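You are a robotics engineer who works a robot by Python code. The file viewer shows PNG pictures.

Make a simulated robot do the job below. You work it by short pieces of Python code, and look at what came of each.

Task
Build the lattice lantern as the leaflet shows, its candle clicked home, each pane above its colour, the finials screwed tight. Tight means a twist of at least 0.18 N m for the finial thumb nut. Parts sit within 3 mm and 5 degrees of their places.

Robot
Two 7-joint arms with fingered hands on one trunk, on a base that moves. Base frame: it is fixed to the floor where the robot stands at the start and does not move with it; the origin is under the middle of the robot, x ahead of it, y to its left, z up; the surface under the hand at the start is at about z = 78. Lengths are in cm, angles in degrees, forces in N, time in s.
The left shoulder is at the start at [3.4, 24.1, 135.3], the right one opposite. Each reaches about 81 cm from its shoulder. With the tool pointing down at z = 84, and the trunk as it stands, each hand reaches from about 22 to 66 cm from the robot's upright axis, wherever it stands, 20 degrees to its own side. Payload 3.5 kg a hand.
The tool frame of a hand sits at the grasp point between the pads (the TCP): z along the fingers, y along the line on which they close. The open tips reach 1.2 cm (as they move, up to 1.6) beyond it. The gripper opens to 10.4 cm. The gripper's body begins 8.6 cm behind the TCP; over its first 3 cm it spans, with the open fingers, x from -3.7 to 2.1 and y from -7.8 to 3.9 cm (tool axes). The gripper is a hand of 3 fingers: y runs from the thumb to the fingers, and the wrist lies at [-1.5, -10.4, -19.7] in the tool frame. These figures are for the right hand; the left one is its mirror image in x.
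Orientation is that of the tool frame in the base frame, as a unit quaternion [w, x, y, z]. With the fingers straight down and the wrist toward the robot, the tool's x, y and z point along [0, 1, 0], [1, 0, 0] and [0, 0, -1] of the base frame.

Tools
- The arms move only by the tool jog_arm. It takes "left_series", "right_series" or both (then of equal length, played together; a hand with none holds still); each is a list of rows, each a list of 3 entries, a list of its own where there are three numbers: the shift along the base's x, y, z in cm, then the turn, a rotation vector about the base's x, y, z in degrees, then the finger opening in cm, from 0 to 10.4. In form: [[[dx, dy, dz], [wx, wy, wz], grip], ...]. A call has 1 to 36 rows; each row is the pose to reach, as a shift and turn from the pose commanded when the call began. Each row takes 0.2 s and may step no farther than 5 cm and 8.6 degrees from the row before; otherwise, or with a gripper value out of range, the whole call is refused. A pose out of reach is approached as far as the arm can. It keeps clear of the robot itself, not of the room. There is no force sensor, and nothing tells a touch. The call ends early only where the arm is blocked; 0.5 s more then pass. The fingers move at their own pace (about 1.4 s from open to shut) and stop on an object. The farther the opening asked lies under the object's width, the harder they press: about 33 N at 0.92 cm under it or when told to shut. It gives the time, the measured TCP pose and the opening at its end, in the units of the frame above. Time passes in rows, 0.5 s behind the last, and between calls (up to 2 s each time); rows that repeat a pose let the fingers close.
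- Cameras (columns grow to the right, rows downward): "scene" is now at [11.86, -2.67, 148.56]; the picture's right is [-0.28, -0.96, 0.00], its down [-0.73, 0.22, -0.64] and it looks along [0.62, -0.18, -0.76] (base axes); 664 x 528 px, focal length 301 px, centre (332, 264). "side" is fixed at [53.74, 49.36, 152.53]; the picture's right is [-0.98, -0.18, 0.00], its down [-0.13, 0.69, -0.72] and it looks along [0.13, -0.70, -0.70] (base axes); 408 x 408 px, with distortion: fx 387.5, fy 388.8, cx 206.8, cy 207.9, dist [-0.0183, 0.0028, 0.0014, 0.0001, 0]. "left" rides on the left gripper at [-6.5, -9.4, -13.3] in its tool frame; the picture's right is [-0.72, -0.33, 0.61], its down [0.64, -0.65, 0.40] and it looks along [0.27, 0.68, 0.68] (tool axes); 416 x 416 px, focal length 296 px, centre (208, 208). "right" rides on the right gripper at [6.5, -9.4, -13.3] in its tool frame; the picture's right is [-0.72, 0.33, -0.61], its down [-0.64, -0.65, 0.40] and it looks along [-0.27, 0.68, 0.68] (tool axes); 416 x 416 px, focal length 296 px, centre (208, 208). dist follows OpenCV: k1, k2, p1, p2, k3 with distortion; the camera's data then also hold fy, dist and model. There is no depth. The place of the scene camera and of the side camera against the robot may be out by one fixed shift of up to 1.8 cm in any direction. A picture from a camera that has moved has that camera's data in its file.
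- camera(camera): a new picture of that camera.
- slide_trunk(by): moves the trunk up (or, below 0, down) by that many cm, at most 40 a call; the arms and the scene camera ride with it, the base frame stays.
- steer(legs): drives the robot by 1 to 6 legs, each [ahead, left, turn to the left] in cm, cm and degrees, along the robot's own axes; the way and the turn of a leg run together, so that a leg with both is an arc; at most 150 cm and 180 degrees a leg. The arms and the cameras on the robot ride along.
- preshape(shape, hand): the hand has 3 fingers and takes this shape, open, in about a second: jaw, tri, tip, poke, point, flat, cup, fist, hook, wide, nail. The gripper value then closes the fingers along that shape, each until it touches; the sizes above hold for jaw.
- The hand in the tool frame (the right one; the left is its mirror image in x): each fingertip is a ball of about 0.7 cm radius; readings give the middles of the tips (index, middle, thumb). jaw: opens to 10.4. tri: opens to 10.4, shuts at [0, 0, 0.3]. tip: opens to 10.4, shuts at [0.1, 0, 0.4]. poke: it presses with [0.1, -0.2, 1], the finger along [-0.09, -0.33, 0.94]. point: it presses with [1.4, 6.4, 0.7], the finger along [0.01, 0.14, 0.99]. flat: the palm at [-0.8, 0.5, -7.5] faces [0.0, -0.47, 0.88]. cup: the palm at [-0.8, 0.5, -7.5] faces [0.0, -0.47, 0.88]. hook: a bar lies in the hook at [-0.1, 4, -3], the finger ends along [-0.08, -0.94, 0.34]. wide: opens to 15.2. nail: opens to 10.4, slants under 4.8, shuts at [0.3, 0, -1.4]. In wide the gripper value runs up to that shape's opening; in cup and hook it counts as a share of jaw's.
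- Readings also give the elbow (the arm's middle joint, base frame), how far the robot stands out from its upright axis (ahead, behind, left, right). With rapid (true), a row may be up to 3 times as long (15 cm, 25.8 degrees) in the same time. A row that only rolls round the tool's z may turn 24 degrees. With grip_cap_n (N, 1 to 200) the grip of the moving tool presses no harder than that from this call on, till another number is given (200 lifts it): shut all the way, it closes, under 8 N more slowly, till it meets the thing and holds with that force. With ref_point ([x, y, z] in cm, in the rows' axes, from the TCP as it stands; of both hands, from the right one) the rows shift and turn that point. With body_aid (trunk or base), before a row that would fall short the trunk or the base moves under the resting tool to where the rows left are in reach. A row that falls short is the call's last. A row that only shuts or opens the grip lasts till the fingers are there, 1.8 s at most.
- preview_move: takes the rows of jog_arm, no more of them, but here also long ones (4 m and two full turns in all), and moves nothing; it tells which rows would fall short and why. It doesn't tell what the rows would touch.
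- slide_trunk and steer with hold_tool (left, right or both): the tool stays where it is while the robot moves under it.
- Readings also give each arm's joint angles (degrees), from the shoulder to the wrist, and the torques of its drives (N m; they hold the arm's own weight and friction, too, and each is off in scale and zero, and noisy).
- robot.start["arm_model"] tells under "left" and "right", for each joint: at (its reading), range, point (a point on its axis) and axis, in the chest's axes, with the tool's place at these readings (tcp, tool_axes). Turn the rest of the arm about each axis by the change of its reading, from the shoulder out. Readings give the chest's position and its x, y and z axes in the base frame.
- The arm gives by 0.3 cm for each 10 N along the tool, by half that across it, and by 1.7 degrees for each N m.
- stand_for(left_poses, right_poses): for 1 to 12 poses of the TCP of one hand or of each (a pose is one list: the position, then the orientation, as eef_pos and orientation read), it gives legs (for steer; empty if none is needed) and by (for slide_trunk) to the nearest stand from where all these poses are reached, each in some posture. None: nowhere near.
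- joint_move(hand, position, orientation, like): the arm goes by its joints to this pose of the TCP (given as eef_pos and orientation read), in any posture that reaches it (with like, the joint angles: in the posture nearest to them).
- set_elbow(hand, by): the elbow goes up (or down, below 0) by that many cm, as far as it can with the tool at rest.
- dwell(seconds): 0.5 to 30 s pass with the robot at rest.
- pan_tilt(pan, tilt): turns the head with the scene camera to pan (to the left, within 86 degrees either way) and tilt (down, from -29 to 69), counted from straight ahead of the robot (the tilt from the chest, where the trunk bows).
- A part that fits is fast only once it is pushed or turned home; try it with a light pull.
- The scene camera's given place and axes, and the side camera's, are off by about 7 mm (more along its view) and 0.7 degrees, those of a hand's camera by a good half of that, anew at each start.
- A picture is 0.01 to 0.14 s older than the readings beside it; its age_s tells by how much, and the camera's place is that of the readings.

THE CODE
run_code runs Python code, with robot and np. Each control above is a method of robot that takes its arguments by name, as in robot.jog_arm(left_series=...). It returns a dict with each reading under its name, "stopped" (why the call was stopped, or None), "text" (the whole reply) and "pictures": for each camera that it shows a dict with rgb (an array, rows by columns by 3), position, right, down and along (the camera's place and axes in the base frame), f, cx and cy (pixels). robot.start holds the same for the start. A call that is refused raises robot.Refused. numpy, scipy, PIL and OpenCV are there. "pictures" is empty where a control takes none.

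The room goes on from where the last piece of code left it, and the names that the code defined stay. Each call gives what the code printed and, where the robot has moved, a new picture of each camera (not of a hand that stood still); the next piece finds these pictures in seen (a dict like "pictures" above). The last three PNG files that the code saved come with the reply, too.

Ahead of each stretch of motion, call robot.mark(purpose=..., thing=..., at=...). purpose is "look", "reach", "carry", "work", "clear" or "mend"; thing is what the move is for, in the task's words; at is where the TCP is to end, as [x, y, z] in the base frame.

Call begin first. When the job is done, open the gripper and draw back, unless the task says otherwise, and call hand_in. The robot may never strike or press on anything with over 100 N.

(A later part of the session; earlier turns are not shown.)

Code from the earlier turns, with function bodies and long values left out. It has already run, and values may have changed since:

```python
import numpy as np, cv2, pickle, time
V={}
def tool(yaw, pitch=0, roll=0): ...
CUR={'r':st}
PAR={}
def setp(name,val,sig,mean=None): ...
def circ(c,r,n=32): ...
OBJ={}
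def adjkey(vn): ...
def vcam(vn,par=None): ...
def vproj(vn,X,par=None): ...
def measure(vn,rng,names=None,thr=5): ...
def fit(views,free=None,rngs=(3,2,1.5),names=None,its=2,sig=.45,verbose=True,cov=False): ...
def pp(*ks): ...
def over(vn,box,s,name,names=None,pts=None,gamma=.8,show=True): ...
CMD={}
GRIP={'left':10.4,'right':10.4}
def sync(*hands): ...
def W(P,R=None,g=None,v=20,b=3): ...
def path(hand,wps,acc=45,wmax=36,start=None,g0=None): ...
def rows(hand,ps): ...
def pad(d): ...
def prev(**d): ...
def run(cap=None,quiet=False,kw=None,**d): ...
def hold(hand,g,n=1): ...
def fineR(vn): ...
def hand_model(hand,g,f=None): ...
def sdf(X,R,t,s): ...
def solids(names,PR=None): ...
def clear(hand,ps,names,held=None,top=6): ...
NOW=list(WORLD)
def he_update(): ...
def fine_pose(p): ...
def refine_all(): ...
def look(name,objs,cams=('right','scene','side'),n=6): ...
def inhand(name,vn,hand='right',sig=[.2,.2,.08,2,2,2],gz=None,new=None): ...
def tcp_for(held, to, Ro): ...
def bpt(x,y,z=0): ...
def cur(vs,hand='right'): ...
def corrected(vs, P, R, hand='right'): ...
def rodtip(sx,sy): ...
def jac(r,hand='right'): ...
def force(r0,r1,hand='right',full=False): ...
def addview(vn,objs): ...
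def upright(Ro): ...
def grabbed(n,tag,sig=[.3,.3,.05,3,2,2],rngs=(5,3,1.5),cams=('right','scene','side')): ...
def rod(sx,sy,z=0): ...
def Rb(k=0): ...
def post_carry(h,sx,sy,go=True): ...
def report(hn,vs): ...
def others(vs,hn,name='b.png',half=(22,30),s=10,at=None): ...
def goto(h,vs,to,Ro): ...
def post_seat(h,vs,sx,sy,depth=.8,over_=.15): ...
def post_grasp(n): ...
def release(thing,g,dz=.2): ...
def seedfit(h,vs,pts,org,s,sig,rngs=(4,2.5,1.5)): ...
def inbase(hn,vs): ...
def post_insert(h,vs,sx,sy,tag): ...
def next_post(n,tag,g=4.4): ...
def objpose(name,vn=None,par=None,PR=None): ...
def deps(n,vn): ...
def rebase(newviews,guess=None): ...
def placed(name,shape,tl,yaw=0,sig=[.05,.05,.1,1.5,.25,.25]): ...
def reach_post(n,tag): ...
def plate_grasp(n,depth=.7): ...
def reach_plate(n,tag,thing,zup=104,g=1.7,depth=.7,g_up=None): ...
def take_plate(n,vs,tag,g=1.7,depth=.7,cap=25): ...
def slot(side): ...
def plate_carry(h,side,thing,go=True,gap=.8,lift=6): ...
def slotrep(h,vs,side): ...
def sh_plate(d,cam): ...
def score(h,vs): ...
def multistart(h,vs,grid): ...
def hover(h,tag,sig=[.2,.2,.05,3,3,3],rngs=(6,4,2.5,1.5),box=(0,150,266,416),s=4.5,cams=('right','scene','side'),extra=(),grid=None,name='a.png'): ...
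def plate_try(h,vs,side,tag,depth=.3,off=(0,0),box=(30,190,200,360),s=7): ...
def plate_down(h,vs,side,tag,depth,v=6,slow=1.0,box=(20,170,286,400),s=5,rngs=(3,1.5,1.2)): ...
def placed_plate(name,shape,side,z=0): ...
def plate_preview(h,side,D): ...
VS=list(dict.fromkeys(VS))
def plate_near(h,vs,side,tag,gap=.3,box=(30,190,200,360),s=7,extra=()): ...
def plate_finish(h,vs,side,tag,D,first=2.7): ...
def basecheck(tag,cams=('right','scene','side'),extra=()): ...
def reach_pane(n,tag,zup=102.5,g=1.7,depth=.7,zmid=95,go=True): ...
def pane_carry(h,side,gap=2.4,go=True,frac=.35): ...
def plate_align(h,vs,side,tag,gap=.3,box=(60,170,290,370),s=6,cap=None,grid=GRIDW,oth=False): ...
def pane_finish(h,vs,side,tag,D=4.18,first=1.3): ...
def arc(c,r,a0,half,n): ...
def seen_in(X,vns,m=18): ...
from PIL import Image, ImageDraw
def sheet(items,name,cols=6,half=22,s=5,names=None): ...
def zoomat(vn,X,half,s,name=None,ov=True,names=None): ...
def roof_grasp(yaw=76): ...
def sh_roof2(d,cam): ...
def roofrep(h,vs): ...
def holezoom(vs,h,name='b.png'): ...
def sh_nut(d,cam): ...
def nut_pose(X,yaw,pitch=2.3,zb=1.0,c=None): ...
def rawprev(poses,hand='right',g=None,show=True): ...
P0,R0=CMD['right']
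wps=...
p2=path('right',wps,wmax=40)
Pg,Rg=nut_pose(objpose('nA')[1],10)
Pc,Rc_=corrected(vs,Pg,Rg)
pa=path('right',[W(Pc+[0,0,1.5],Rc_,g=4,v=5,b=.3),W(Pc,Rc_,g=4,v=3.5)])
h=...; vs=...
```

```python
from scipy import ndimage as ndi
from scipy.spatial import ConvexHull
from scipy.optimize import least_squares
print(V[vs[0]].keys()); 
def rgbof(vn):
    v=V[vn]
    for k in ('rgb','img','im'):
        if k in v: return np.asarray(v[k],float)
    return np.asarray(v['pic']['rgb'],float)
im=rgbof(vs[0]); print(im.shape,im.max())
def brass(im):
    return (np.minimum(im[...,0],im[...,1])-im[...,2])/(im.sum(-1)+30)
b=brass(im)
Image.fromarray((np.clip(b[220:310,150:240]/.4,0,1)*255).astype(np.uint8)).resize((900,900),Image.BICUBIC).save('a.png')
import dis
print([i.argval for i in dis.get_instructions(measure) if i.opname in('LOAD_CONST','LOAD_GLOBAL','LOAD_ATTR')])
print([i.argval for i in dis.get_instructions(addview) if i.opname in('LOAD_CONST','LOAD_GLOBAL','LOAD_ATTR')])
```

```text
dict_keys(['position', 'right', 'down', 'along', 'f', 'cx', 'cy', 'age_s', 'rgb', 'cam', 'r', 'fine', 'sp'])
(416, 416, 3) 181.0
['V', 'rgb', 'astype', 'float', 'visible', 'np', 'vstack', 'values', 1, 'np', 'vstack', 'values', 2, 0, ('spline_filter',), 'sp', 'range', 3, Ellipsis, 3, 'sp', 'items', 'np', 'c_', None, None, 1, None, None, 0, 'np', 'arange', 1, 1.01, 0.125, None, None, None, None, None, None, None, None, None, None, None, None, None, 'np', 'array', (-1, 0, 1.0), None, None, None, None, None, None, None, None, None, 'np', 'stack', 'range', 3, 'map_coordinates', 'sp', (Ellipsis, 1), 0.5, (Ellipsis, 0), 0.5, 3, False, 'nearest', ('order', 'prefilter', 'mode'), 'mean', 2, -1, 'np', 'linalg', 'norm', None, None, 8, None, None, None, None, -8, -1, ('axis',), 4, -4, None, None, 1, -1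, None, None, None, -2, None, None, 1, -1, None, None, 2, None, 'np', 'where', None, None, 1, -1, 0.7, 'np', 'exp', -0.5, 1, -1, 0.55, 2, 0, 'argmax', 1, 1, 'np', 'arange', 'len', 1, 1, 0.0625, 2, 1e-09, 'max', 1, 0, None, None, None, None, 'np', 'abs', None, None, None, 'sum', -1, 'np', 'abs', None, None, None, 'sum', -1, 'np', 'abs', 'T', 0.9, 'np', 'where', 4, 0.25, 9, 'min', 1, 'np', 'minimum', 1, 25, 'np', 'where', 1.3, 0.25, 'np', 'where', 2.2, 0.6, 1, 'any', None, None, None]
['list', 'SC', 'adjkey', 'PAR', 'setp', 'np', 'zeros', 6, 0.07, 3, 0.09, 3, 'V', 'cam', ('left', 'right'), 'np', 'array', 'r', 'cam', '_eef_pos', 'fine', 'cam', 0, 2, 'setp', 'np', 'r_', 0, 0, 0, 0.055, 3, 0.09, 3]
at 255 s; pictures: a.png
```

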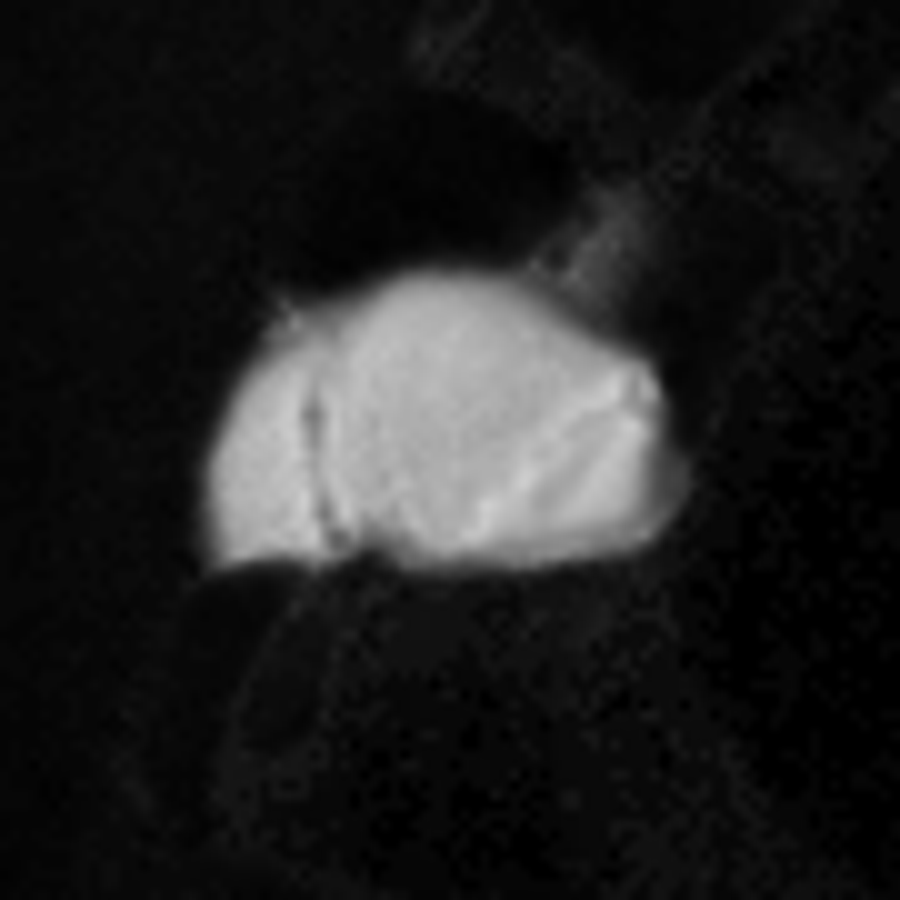

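```python
import cv2
def nut_polys(vn,R,t):
    r,hb,hc,z0=PAR['d_nut']; c=lambda rr,z,n=36: circ([0,0,z],rr,n)[0]
    band=np.vstack([c(r,hb-.04),c(r,z0+.04),c(r-.05,hb),c(r-.05,z0),c(.75,0.02,16)]); cone=np.vstack([c(1.05,hb,24),c(.17,hc-.17,12),c(.12,hc-.05,8),[[0,0,hc]]])
    out=[]
    for X in (band,cone):
        uv=vproj(vn,X@R.T+t); out.append(uv[ConvexHull(uv).vertices])
    return out
def sdpoly(P,poly):
    A=poly; B=np.roll(poly,-1,0); E=B-A; N=np.c_[E[:,1],-E[:,0]]/np.linalg.norm(E,axis=1)[:,None]
    return ((P[:,None]-A[None])*N[None]).sum(-1).max(1)
def nut_contour(vn,c,rad,thr=.15):
    im=rgbof(vn); u0,v0=int(c[0]-rad-4),int(c[1]-rad-4); n=int(2*rad+9); u0=max(u0,0); v0=max(v0,0)
    sub=im[v0:v0+n,u0:u0+n]; S_=6; big=cv2.resize(sub.astype(np.float32),None,fx=S_,fy=S_,interpolation=cv2.INTER_CUBIC)
    m=(brass(big)>thr).astype(np.uint8); lab,k=ndi.label(m)
    if k==0: return np.zeros((0,2))
    yy,xx=np.mgrid[:m.shape[0],:m.shape[1]]; near=np.hypot(xx/S_+u0-c[0],yy/S_+v0-c[1])<rad*.6
    cnt=np.bincount(lab[near&(lab>0)],minlength=k+1); m=ndi.binary_fill_holes(lab==cnt.argmax()).astype(np.uint8)
    cs_=max(cv2.findContours(m,cv2.RETR_EXTERNAL,cv2.CHAIN_APPROX_NONE)[0],key=len)[:,0,:][::S_]
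    return (cs_+.5)/S_+[u0,v0]
def bright_peak(vn,uv,rad=2.5):
    im=ndi.gaussian_filter(rgbof(vn)[...,:2].sum(-1),.9); g=np.arange(-rad,rad+.01,.1); U,Wv=np.meshgrid(g+uv[0],g+uv[1])
    z=ndi.map_coordinates(im,[Wv-.5,U-.5],order=3); z=np.where(np.hypot(U-uv[0],Wv-uv[1])<=rad,z,0); i=np.unravel_index(z.argmax(),z.shape); return np.array([U[i],Wv[i]])
def nut_fit(h,vs,sig=(.15,.15,.08,5,5),apex=None,name='a.png',thumb=(272,214),draw=True):
    vn=vs[0]; idx=[0,1,2,4,5]; p0=PAR[h].copy(); obs={}
    def pose(x):
        PAR[h][idx]=x; return objpose(h,vn)
    x=p0[idx].copy()
    for it in range(3):
        R,t=pose(x)
        for v in vs:
            pl=nut_polys(v,R,t); al=np.vstack(pl); c=(al.min(0)+al.max(0))/2; rad=np.linalg.norm(al-c,axis=1).max()
            P=nut_contour(v,c,rad+3); sd=np.minimum(*[sdpoly(P,q) for q in pl]) if len(P) else np.zeros(0)
            if v==vn: P=P[(P[:,1]<thumb[0]-(P[:,0]>176)*3)&(np.abs(sd)<(5,3,2)[it])&~((P[:,0]>thumb[1]-2)&(P[:,1]>263))]
            else:
                imv=rgbof(v); d_=P-c; d_/=np.linalg.norm(d_,axis=1)[:,None]+1e-9; keepm=np.abs(sd)<(1.5,1.0,.7)[it]
                Xs=[tp_+dz for tp_ in TIPS(vn) for dz in (np.zeros(3),np.array([0,0,.8]),np.array([0,0,1.6]))]
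                C0=vcam(v)[1]; pxcm=rad/1.7
                for Xt in Xs:
                    if np.linalg.norm(Xt-C0)<np.linalg.norm(t+[0,0,1]-C0)+.4: keepm&=np.linalg.norm(P-np.ravel(vproj(v,Xt)),axis=1)>1.0*pxcm
                P=P[keepm]
            obs[v]=P
        ap=np.ravel(vproj(vn,t+R@[0,0,PAR['d_nut'][2]-.1])); A_=bright_peak(vn,ap+APOFF,(4,2.5,2)[it])-APOFF if apex is None else np.array(apex)-APOFF
        def res(x):
            R,t=pose(x); o=[]
            for v in vs:
                if len(obs[v]): o.append(np.minimum(*[sdpoly(obs[v],q) for q in nut_polys(v,R,t)])/(.8 if v==vn else .6))
            o.append((np.ravel(vproj(vn,t+R@[0,0,PAR['d_nut'][2]-.1]))-A_)/.4)
            o.append((x-p0[idx])/np.array(sig)); return np.concatenate(o)
        s=least_squares(res,x,loss='soft_l1',x_scale=[.05,.05,.05,1,1]); x=s.x
    R,t=pose(x); sd=np.sqrt(np.diag(np.linalg.inv(s.jac.T@s.jac))); print(h,PAR[h].round(2),'+-',sd.round(2),'n',[len(obs[v]) for v in vs],'apex res',(np.ravel(vproj(vn,t+R@[0,0,PAR['d_nut'][2]-.1]))-A_).round(1))
    if draw:
        ims=[]
        for v in vs:
            pl=nut_polys(v,R,t); al=np.vstack(pl); c=(al.min(0)+al.max(0))/2; hf,sc=(48,8) if v==vn else (14,14); u0,v0=int(c[0]-hf),int(c[1]-hf)
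            im=Image.fromarray(((rgbof(v)/255)**.7*255).astype(np.uint8)).crop((u0,v0,u0+2*hf,v0+2*hf)).resize((2*hf*sc,)*2,Image.BICUBIC); dr=ImageDraw.Draw(im); f=lambda P:[tuple(q) for q in (np.atleast_2d(P)-[u0,v0])*sc]
            for q in pl: dr.line(f(np.vstack([q,q[:1]])),fill=(0,255,255))
            dr.line(f(vproj(v,np.vstack([circ([0,0,PAR['d_nut'][1]],PAR['d_nut'][0]-.03,36)[0]])@R.T+t)),fill=(0,160,255))
            for q in f(obs[v]): dr.ellipse([q[0]-1.5,q[1]-1.5,q[0]+1.5,q[1]+1.5],fill=(255,0,0))
            for sx in(1,-1):
                for sy in(1,-1): dr.line(f(vproj(v,np.vstack([circ(rod(sx,sy,17.09),.22,12)[0],rod(sx,sy,17.09)+[.22,0,0]]))),fill=(255,0,255))
            if v==vn: q=f(A_+APOFF)[0]; dr.ellipse([q[0]-3,q[1]-3,q[0]+3,q[1]+3],outline=(255,0,255))
            ims.append(im)
        S_=Image.new('RGB',(768+392,784)); S_.paste(ims[0],(0,0))
        for i,im in enumerate(ims[1:]): S_.paste(im,(768,392*i))
        S_.save(name)
    return R,t
def TIPS(vn,hand='right'):
    P,R=cur([vn],hand); return [P+R@(np.array(q)) for q in np.array([[.6,1.2,.4],[-1.15,1.3,.4],[0,-1.9,.25]])*([1,1,1] if hand=='right' else [-1,1,1])]
APOFF=np.zeros(2)
R,t=nut_fit(h,vs,sig=(.15,.15,.05,.3,.3)) if False else (None,None)
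P_,R_=cur(vs); Ro,to=objpose(h,vs[0]); print('before',to,Ro[:,2].round(3))
R,t=nut_fit(h,vs); print(t,np.degrees(R[:2,2]).round(1))
```

```text
before [ 44.3  -30.99  77.99] [-0.  0.  1.]
nAh [ -0.29  -0.32  -0.2  -10.04  -1.32  -0.12] +- [0.05 0.03 0.06 0.75 0.81] n [63, 15, 12] apex res [ 0.2 -0.9]
[ 44.26 -30.99  78.08] [-2.2  0.5]
at 255 s; pictures: a.png
```

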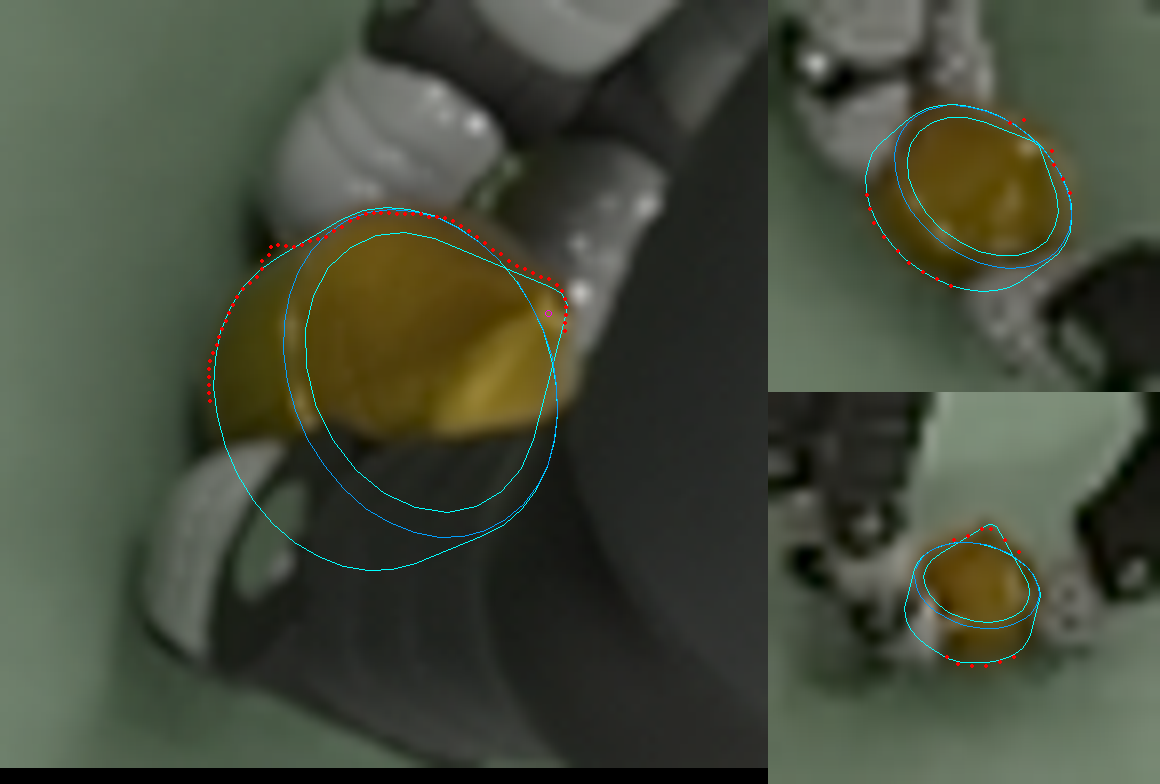

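```python
cv_=['n1a0_right','h1_right','h2_right','g1g_right','g1d_right','g1e_right','n1a0_scene','g1g_scene','g1g_side','n1a0_side']
obs={}; R,t=objpose('nA')
for v in cv_:
    pl=nut_polys(v,R,t); al=np.vstack(pl); c=(al.min(0)+al.max(0))/2; rad=np.linalg.norm(al-c,axis=1).max(); P=nut_contour(v,c,rad+3)
    sd=np.minimum(*[sdpoly(P,q) for q in pl]); P=P[np.abs(sd)<2.5]
    if v=='n1a0_right': P=P[~((P[:,1]>284)&(P[:,0]>153))]
    obs[v]=P
aps={'n1a0_right':(182.6,272.8),'h2_right':(56,221.3),'h1_right':(44.5,238.3),'g1g_right':(34,147.3)}
def res(x):
    PAR['d_nut'][:]=x[:4]; t=np.r_[x[4:6],77.97]; o=[]
    for v in cv_: o.append(np.minimum(*[sdpoly(obs[v],q) for q in nut_polys(v,np.eye(3),t)])/.5)
    for v,p in aps.items(): o.append((np.ravel(vproj(v,t+[0,0,x[2]-.1]))-p)/.3)
    return np.concatenate(o)
s=least_squares(res,np.r_[PAR['d_nut'],t[:2]],loss='soft_l1',x_scale=.05); print(s.x.round(3),np.sqrt(np.diag(np.linalg.inv(s.jac.T@s.jac))).round(3)); res(s.x)
for v in cv_: print(v,np.minimum(*[sdpoly(obs[v],q) for q in nut_polys(v,np.eye(3),np.r_[s.x[4:6],77.97])]).mean().round(2),end='; ')
print(); D_NUT=s.x[:4].copy(); setp('d_nut',D_NUT,[.02,.03,1e-4,.04])
PAR[h][:]=[-.213,-.351,-.297,-10.04,-.885,1.9]
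R,t=nut_fit(h,vs); print(t,np.degrees(R[:2,2]).round(1))
```

```text
[  1.23   1.62   3.19   0.44  44.45 -30.9 ] [0.   0.01 0.02 0.01 0.   0.  ]
n1a0_right 0.63; h1_right -0.04; h2_right 0.11; g1g_right -0.1; g1d_right -0.2; g1e_right -0.15; n1a0_scene -0.06; g1g_scene -0.18; g1g_side -0.05; n1a0_side -0.03; 
nAh [ -0.28  -0.34  -0.29 -10.04  -1.88  -1.17] +- [0.04 0.02 0.05 0.7  0.76] n [61, 15, 12] apex res [ 0.3 -1.1]
[ 44.29 -31.01  77.99] [-3.3  1. ]
at 255 s; pictures: a.png
```

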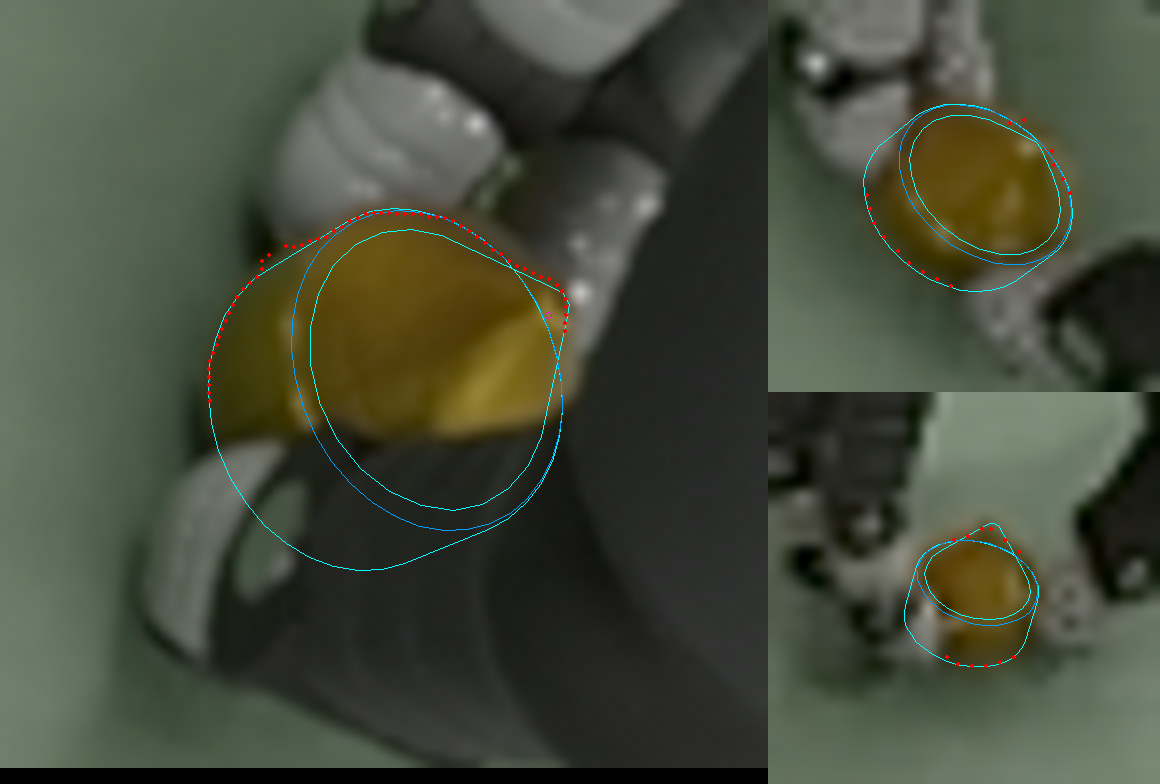

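```python
setp('d_nut',[1.26,1.52,3.12,.47],[.02,.03,1e-4,.04]); PAR[h][:]=[-.25,-.34,-.297,-10.04,-1.0,1.2]
def nut_tcp(h,X,yaw,pitch=2.3,tilt=None):
    # TCP pose that puts the held finial's foot at X, with the tool at this heading
    R=tool(yaw,pitch); Rn,tn=objpose(h,PR=(np.zeros(3),R))
    return np.array(X,float)-tn,R
print(objpose(h,PR=(np.zeros(3),tool(10,2.3))))
Y0=120
Pt,Rt=nut_tcp(h,rod(-1,1,17.09+1.0),Y0); P0,R0=CMD['right']
wps=[W(P0+[0,0,2.5],v=5,b=.8),W([45,-30.5,101],tool(25,2.3),v=18,b=3),W(Pt+[-2,0,3.5],tool(Y0-15,2.3),v=14,b=2),W(Pt+[0,0,1.5],Rt,v=8,b=.5),W(Pt,v=4)]
pr=path('right',wps,wmax=40); clear('right',pr,[n for n in NOW if n!='nA'],held=h); _=prev(right=pr)
```

```text
(array([[ 1.  ,  0.  , -0.02],
       [-0.  ,  1.  ,  0.01],
       [ 0.02, -0.01,  1.  ]]), array([-0.16, -0.39, -1.33]))
clear: [('table', (0.41, 'thumb', 1)), ('table*', (0.68, 'held', 1)), ('base', (1.23, 'thumb', 22)), ('base*', (1.76, 'held', 22)), ('RF', (2.33, 'thumb', 22)), ('RF*', (2.59, 'held', 22))]
22 rows: every row is in reach
right fingertips at the last pose, as now bent (base frame): [[52.6, -31.4, 100.1], [54.0, -30.3, 100.1], [54.7, -33.8, 100.1]]
at 255 s; pictures: scene, side
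```

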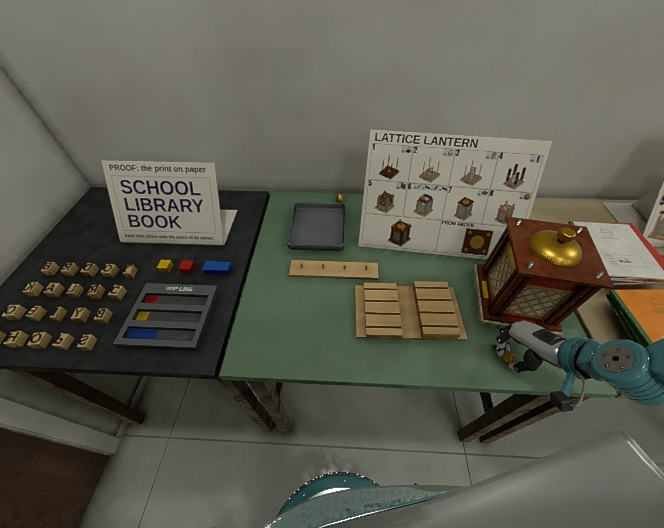

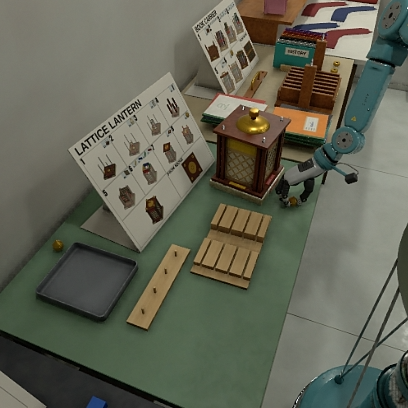

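```python
robot.mark(purpose='carry',thing='finial',at=(Pt-[0,0,1.3]).round(1).tolist())
r=run(right=pr)
if 'nA' in NOW: NOW.remove('nA')
def nut_hover(h,tag,sig=(.15,.15,.06,4,4),sxy=None,apex=None,name='a.png'):
    vs=look(tag,NOW); hn=tag+'_h'; OBJ[hn]=dict(OBJ[h]); setp(hn,PAR[h].copy(),[.2,.2,.1,1e-3,4,4])
    fit(vs,free=lambda k:k.startswith('adj'),rngs=(4,2.5,1.5,1.2),names=NOW); pp(adjkey(vs[0])); print('true-cmd',cur(vs)[0]-CMD['right'][0])
    R,t=nut_fit(hn,vs,sig=sig,apex=apex,name=name)
    if sxy is not None: print('foot - rod tip',(t-rod(*sxy,17.09)).round(3),'tilt',np.degrees(R[:2,2]).round(1))
    return hn,vs
h,vs=nut_hover(h,'n1b',sxy=(-1,1)); _=over(vs[0],(0,100,316,416),3,'b.png')
```

```text
t=260.2 stopped=None 
 right P=[ 53.72 -31.96 100.42] yaw=119.91 zaxis=[-0.022, 0.036, -0.999] w=1.15 tips=[[0.66, 1.14, 0.45], [-1.21, 1.32, 0.4], [-0.15, -2.01, 0.44]]
  q=[-47.5, 124.1, 5.5, 74.6, -15.5, 78.6, 41.5] tau=[10.15, 6.69, 3.18, -1.49, 0.36, 0.52, -0.17] elbow=[37.72, -37.23, 135.7]
 robot=[11.0, 8.26, 8.3] chest=[13.87, 8.79, 127.4]
  err right [-0.04 -0.   -0.11] [ 0.04  0.11 -0.09]
fine right [ 53.86 -32.21 100.47] -cmd [ 0.1  -0.26 -0.06] [ 0.02  0.08 -0.06]
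{'n1b_right': (83, 0.11), 'n1b_scene': (644, 0.23), 'n1b_side': (689, 0.17)}
adj_right_260.20 [-0.124, 0.119, -0.043, 0.078, 0.025, 0.107] +- [0.02, 0.03, 0.04, 0.06, 0.07, 0.05]
true-cmd [-0.02 -0.14 -0.1 ]
n1b_h [ -0.25  -0.42  -0.28 -10.04  -3.82   0.15] +- [0.03 0.02 0.04 0.71 0.72] n [64, 2, 12] apex res [ 2.  -0.2]
foot - rod tip [ 0.09 -0.06  0.92] tilt [-2.4 -3.3]
at 260 s; pictures: scene, right, side, a.png, b.png
```

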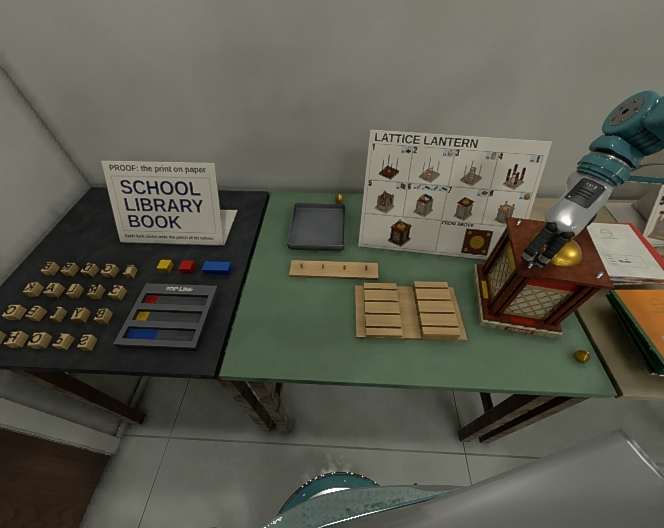

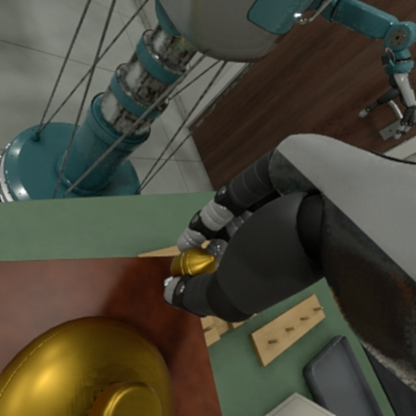

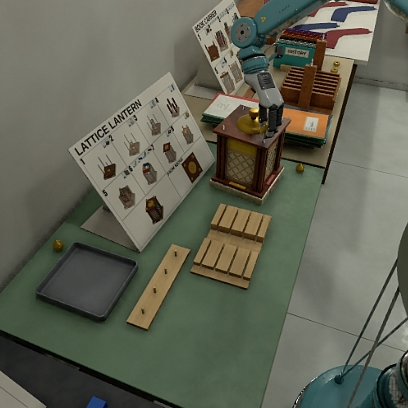

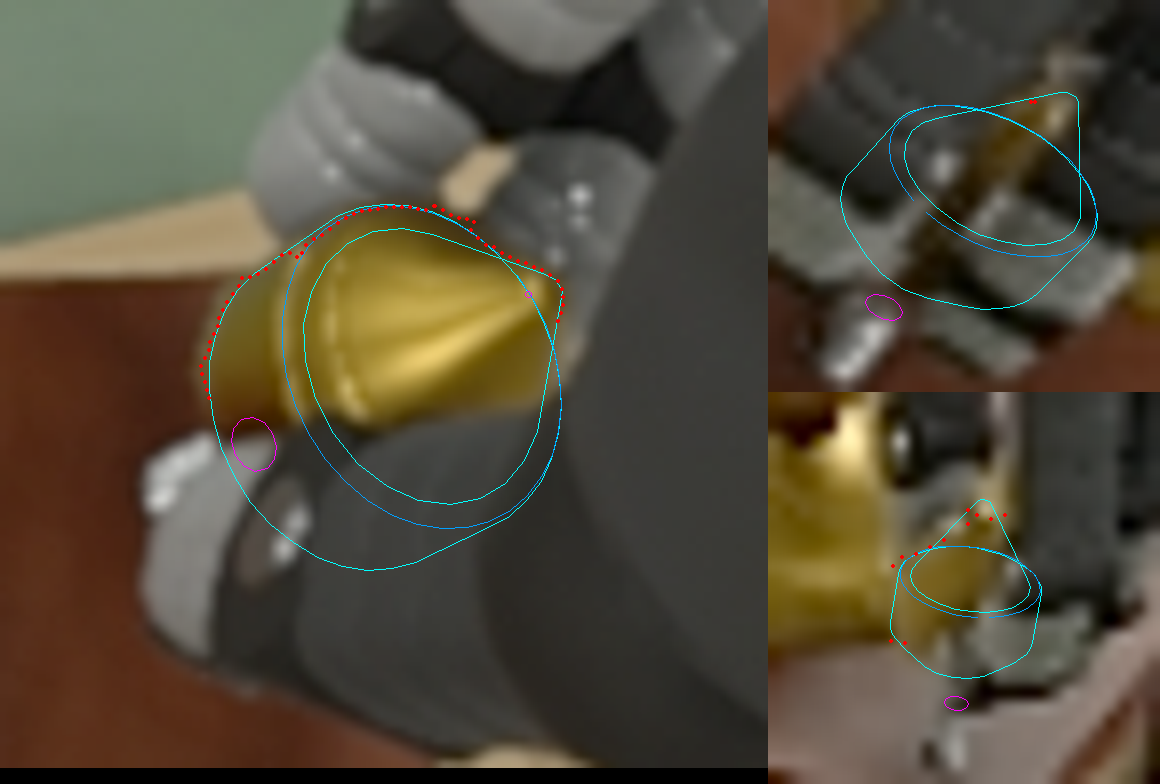

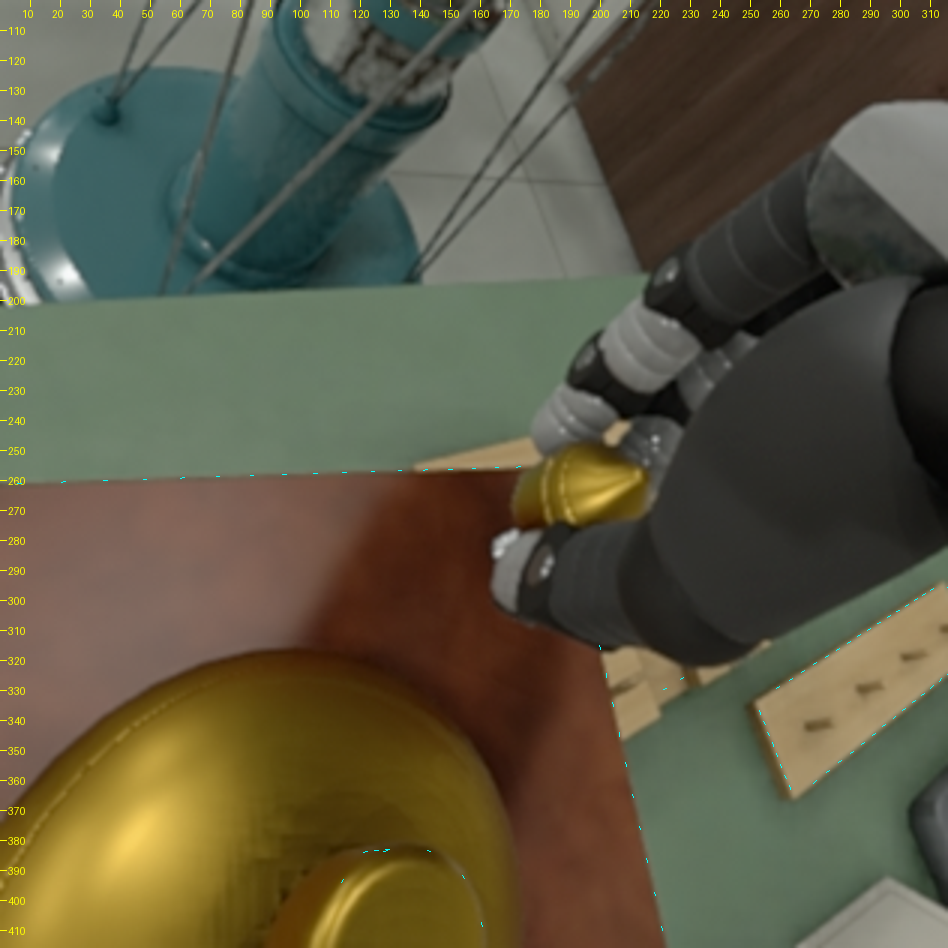

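```python
def stroke_rows(X,y0,y1,c,pitch=2.3,dz=0,step=8.4,ramp=(.35,.7),g=None):
    # rows that turn the hand about the upright through X; c is the finial's foot in the tool frame
    D=abs(y1-y0); n=int(np.ceil((D-2*sum(ramp)*step)/step)); st=np.r_[ramp,np.ones(max(n,0)),ramp[::-1]]; fr=np.cumsum(st)/st.sum(); o=[]
    for f in fr:
        R=tool(y0+(y1-y0)*f,pitch); o.append((np.array(X,float)+[0,0,dz*f]-R@c,R,GRIP['right'] if g is None else g))
    return o
Rn,tn=objpose(h,PR=(np.zeros(3),tool(0,2.3))); cF=tool(0,2.3).T@tn; print(cF)
ps=stroke_rows(rod(-1,1,16.8),120,-60,cF); print(len(ps)); _=prev(right=ps)
print(CUR['r']['text'].split('right joints allow')[1][:60])
clear('right',ps,NOW)
```

```text
[-0.49 -0.27  1.3 ]
24
24 rows: every row is in reach
right fingertips at the last pose, as now bent (base frame): [[55.8, -32.6, 98.7], [54.3, -33.8, 98.8], [53.6, -30.3, 98.7]]
 a turn about the tool's z of: [290.0, -360.0]
trunk travel 
clear: [('base', (0.01, 'thumb', 24)), ('RF', (1.02, 'thumb', 24)), ('Q_FL', (1.81, 'thumb', 22)), ('PF', (2.02, 'thumb', 4)), ('PL', (2.06, 'fing', 12)), ('LF', (5.98, 'thumb', 1))]
at 260 s; pictures: scene, side
```

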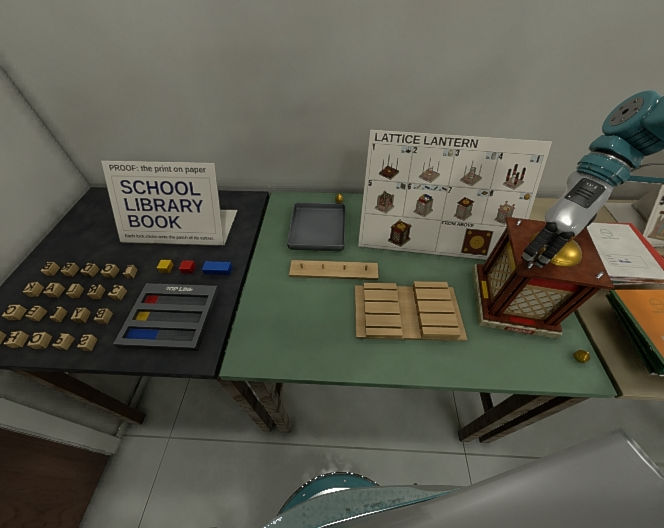

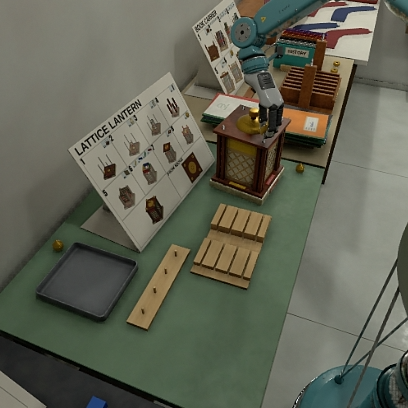

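```python
Rn,tn=objpose(h,vs[0]); P0,R0=CMD['right']; d=rod(-1,1,17.09)-tn; print(d)
r0=CUR['r']
r=run(right=path('right',[W(P0+[d[0],d[1],d[2]+.5],v=2,b=.1),W(P0+d-[0,0,.3],v=1.5)])); print('F',force(r0,r,full=True)[0])
h,vs=nut_hover(h,'n1c',sxy=(-1,1))
```

```text
[-0.09  0.06 -0.92]
t=261.3 stopped=None 
 right P=[ 53.72 -31.9   99.18] yaw=119.91 zaxis=[-0.018, 0.037, -0.999] w=1.11 tips=[[0.66, 1.14, 0.45], [-1.21, 1.32, 0.4], [0.05, -2.07, 0.39]]
  q=[-49.9, 124.0, 6.4, 74.3, -15.1, 77.2, 40.7] tau=[9.24, 7.21, 3.16, -1.54, 0.2, 0.51, -0.15] elbow=[38.16, -37.05, 135.03]
 robot=[11.0, 8.26, 8.3] chest=[13.87, 8.78, 127.4]
  err right [ 0.05 -0.01 -0.13] [ 0.1  -0.11 -0.1 ]
F [ 5.47 -0.72 -3.54  0.3   1.33  0.51]
fine right [ 53.83 -32.06  99.27] -cmd [ 0.17 -0.16 -0.04] [ 0.19 -0.02 -0.11]
{'n1c_right': (79, 0.1), 'n1c_scene': (644, 0.24), 'n1c_side': (672, 0.18)}
adj_right_261.30 [-0.105, 0.062, -0.063, 0.005, 0.026, 0.045] +- [0.01, 0.03, 0.04, 0.06, 0.07, 0.05]
true-cmd [ 0.06 -0.1  -0.1 ]
n1c_h [ -0.26  -0.42  -0.27 -10.04  -4.88   0.17] +- [0.03 0.02 0.04 0.66 0.69] n [63, 2, 11] apex res [ 1.9 -0.1]
foot - rod tip [ 0.1   0.04 -0.29] tilt [-3.5 -3.7]
at 261 s; pictures: scene, right, side, a.png
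```

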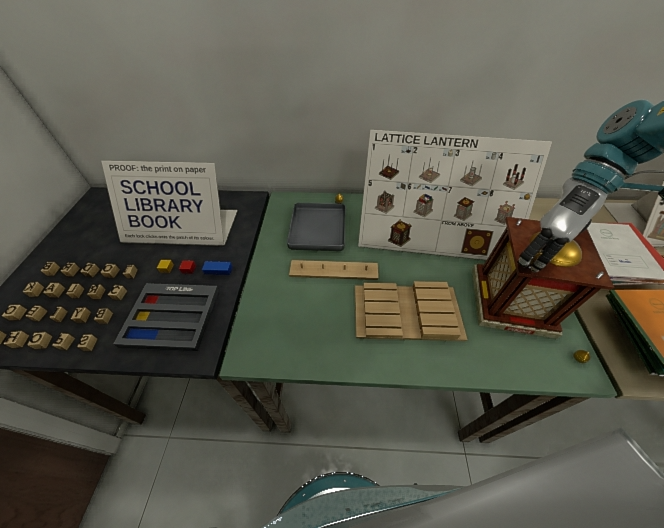

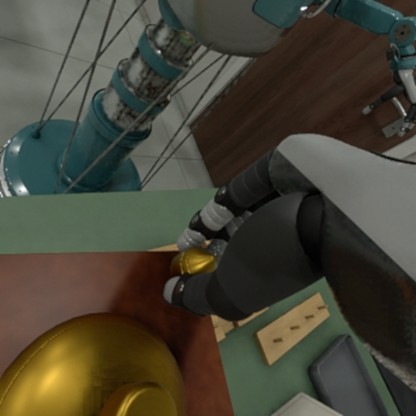

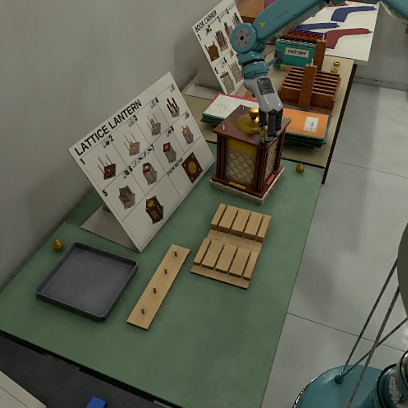

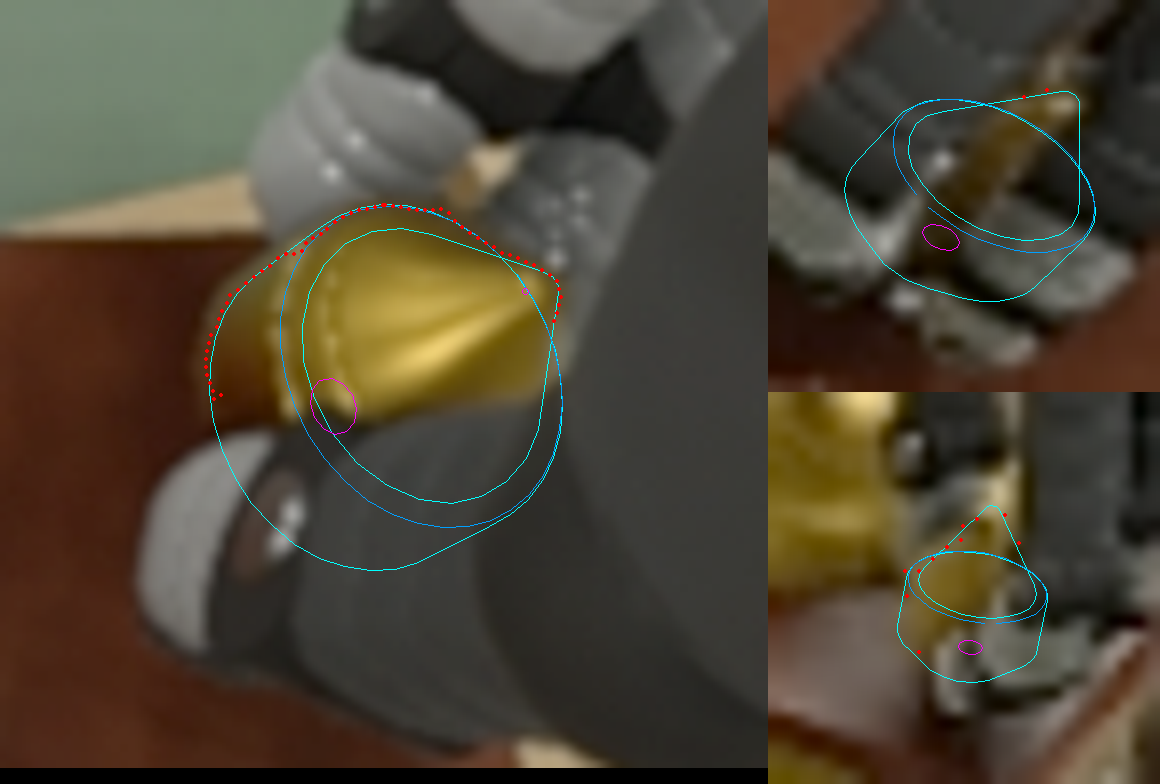

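```python
P0,R0=CMD['right']; r1=CUR['r']; print(force(r0,r1)[0])
r=run(right=path('right',[W(P0+[-.07,-.02,-.3],v=1.0)])); print('F',force(r1,r)[0])
h,vs=nut_hover(h,'n1d',sxy=(-1,1))
```

```text
[-0.33 -0.27 -0.82]
t=262.2 stopped=None 
 right P=[ 53.7  -31.99  98.99] yaw=119.91 zaxis=[-0.018, 0.037, -0.999] w=1.20 tips=[[0.71, 0.93, 0.37], [-1.09, 1.39, 0.37], [-0.14, -1.85, 0.39]]
  q=[-50.5, 123.9, 6.6, 74.2, -15.1, 76.9, 40.4] tau=[8.52, 5.64, 2.18, -1.09, -0.33, 0.92, -0.1] elbow=[38.04, -37.17, 134.63]
 robot=[11.0, 8.27, 8.3] chest=[13.89, 8.81, 127.4]
  err right [ 0.1  -0.08 -0.02] [ 0.1  -0.11 -0.1 ]
F [-2.72 -1.47 -0.58]
fine right [ 53.76 -32.05  99.  ] -cmd [ 0.16 -0.13 -0.01] [ 0.14 -0.1  -0.03]
{'n1d_right': (81, 0.11), 'n1d_scene': (644, 0.24), 'n1d_side': (675, 0.18)}
adj_right_262.20 [-0.05, -0.024, -0.073, 0.01, 0.022, 0.024] +- [0.02, 0.03, 0.03, 0.06, 0.07, 0.05]
true-cmd [ 0.11 -0.16 -0.08]
n1d_h [ -0.22  -0.54  -0.27 -10.04  -3.48   0.39] +- [0.03 0.02 0.03 0.71 0.73] n [61, 6, 16] apex res [ 1.9 -0.3]
foot - rod tip [ 0.15  0.04 -0.56] tilt [-2.3 -3. ]
at 262 s; pictures: scene, right, side, a.png
```

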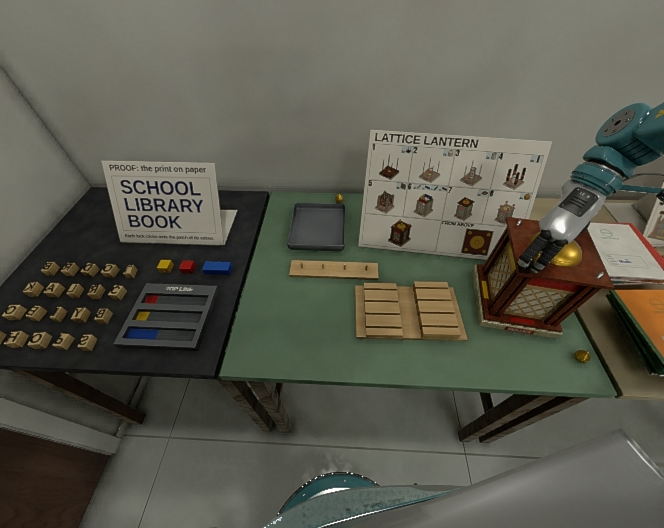

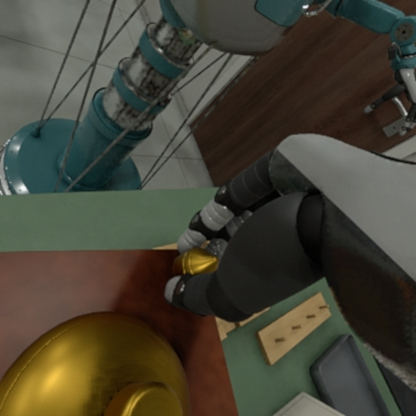

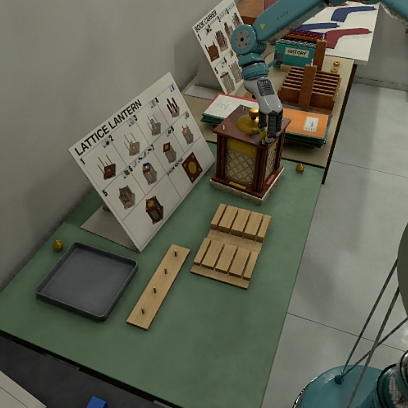

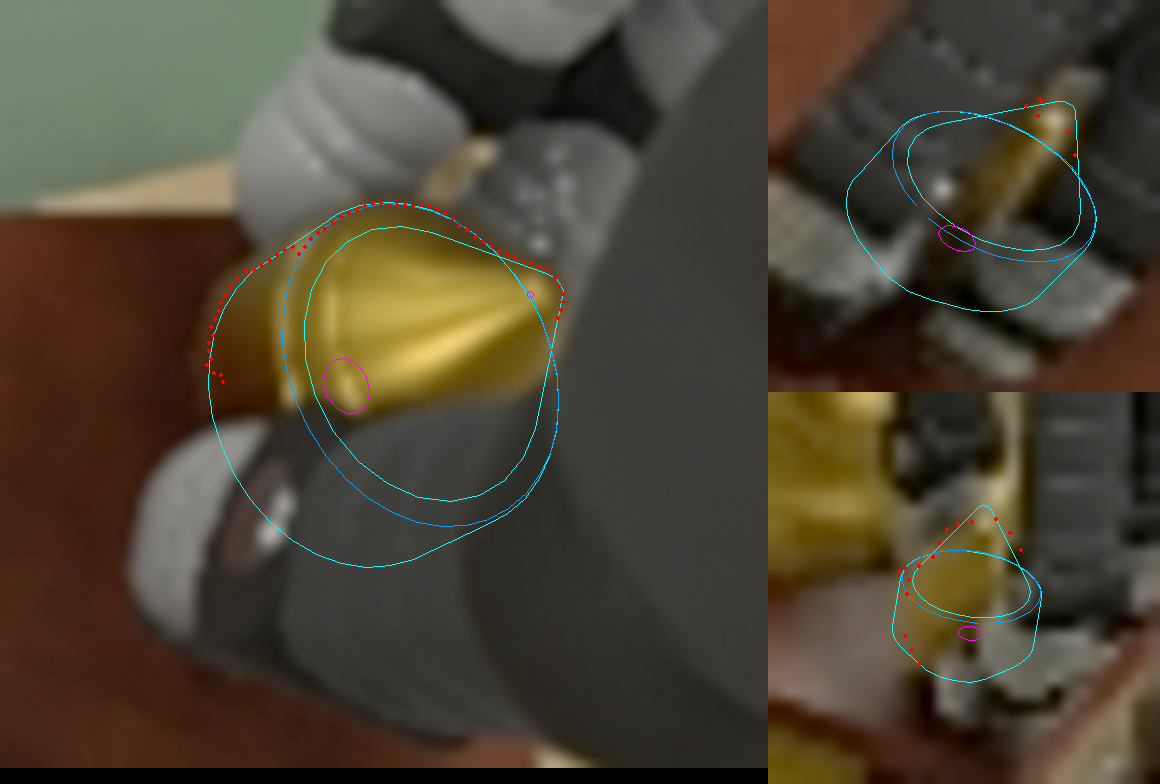

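```python
def circum(tp_):
    A,B,C=[np.array(q[:2]) for q in tp_]; c=np.linalg.solve(2*np.array([B-A,C-A]),[B@B-A@A,C@C-A@A]); return c,np.linalg.norm(A-c)
def stroke_rows(X0,X1,y0,y1,c,pitch=2.3,step=8.4,ramp=(.35,.7),g=None):
    # rows that turn the hand about the upright through X; c is the middle of the band in the tool frame
    D=abs(y1-y0); n=int(np.ceil((D-2*sum(ramp)*step)/step)); st=np.r_[ramp,np.ones(max(n,0)),ramp[::-1]]; fr=np.cumsum(st)/st.sum(); o=[]
    for f in fr:
        R=tool(y0+(y1-y0)*f,pitch); o.append((np.array(X0,float)*(1-f)+np.array(X1,float)*f-R@c,R,GRIP['right'] if g is None else g))
    return o
cB=np.array([-.42,-.25,.3]); P0,R0=CMD['right']; zB=(P0+R0@cB)[2]
X0=np.array([54.22,-31.81,zB]); X1=np.array([54.21,-31.86,zB-.06])
robot.mark(purpose='work',thing='finial',at=(X1+[0,0,.3]).round(1).tolist())
r1=CUR['r']; r=run(right=stroke_rows(X0,X1,120,30,cB)); print(circum(r['right_fingertips']))
h,vs=nut_hover(h,'n1e',sxy=(-1,1)); vs,moved=basecheck('n1e2')
```

```text
t=265.2 stopped=None 
 right P=[ 54.06 -31.39  98.91] yaw=30.09 zaxis=[0.031, 0.026, -0.999] w=1.33 tips=[[0.69, 1.04, 0.36], [-1.09, 1.39, 0.37], [0.02, -1.95, 0.27]]
  q=[-3.8, 117.8, -37.0, 114.4, 11.8, 7.9, 83.4] tau=[4.53, 12.17, 4.35, -0.53, 0.04, -0.03, -0.12] elbow=[27.42, -41.4, 139.23]
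 robot=[11.0, 8.26, 8.3] chest=[13.86, 8.79, 127.4]
  err right [-0.15 -0.01 -0.04] [0.33 0.21 0.11]
(array([-0.49, -0.27]), np.float64(1.7604164007773204))
fine right [ 54.08 -31.49  98.9 ] -cmd [-0.12 -0.11 -0.05] [0.33 0.08 0.12]
{'n1e_right': (244, 0.22), 'n1e_scene': (637, 0.23), 'n1e_side': (665, 0.18)}
adj_right_265.20 [0.053, 0.126, -0.01, -0.044, -0.043, 0.086] +- [0.02, 0.01, 0.02, 0.04, 0.06, 0.04]
true-cmd [-0.07  0.02 -0.06]
n1e_h [ -0.27  -0.5   -0.28 -10.04  -0.4    0.73] +- [0.03 0.02 0.04 0.95 0.82] n [64, 12, 6] apex res [ 1.6 -0.8]
foot - rod tip [ 0.02  0.06 -0.62] tilt [-1.4 -0.8]
fine right [ 54.08 -31.49  98.9 ] -cmd [-0.12 -0.11 -0.05] [0.33 0.08 0.12]
base shift [-0.03 -0.03  0.13]
at 265 s; pictures: scene, right, side, a.png
```

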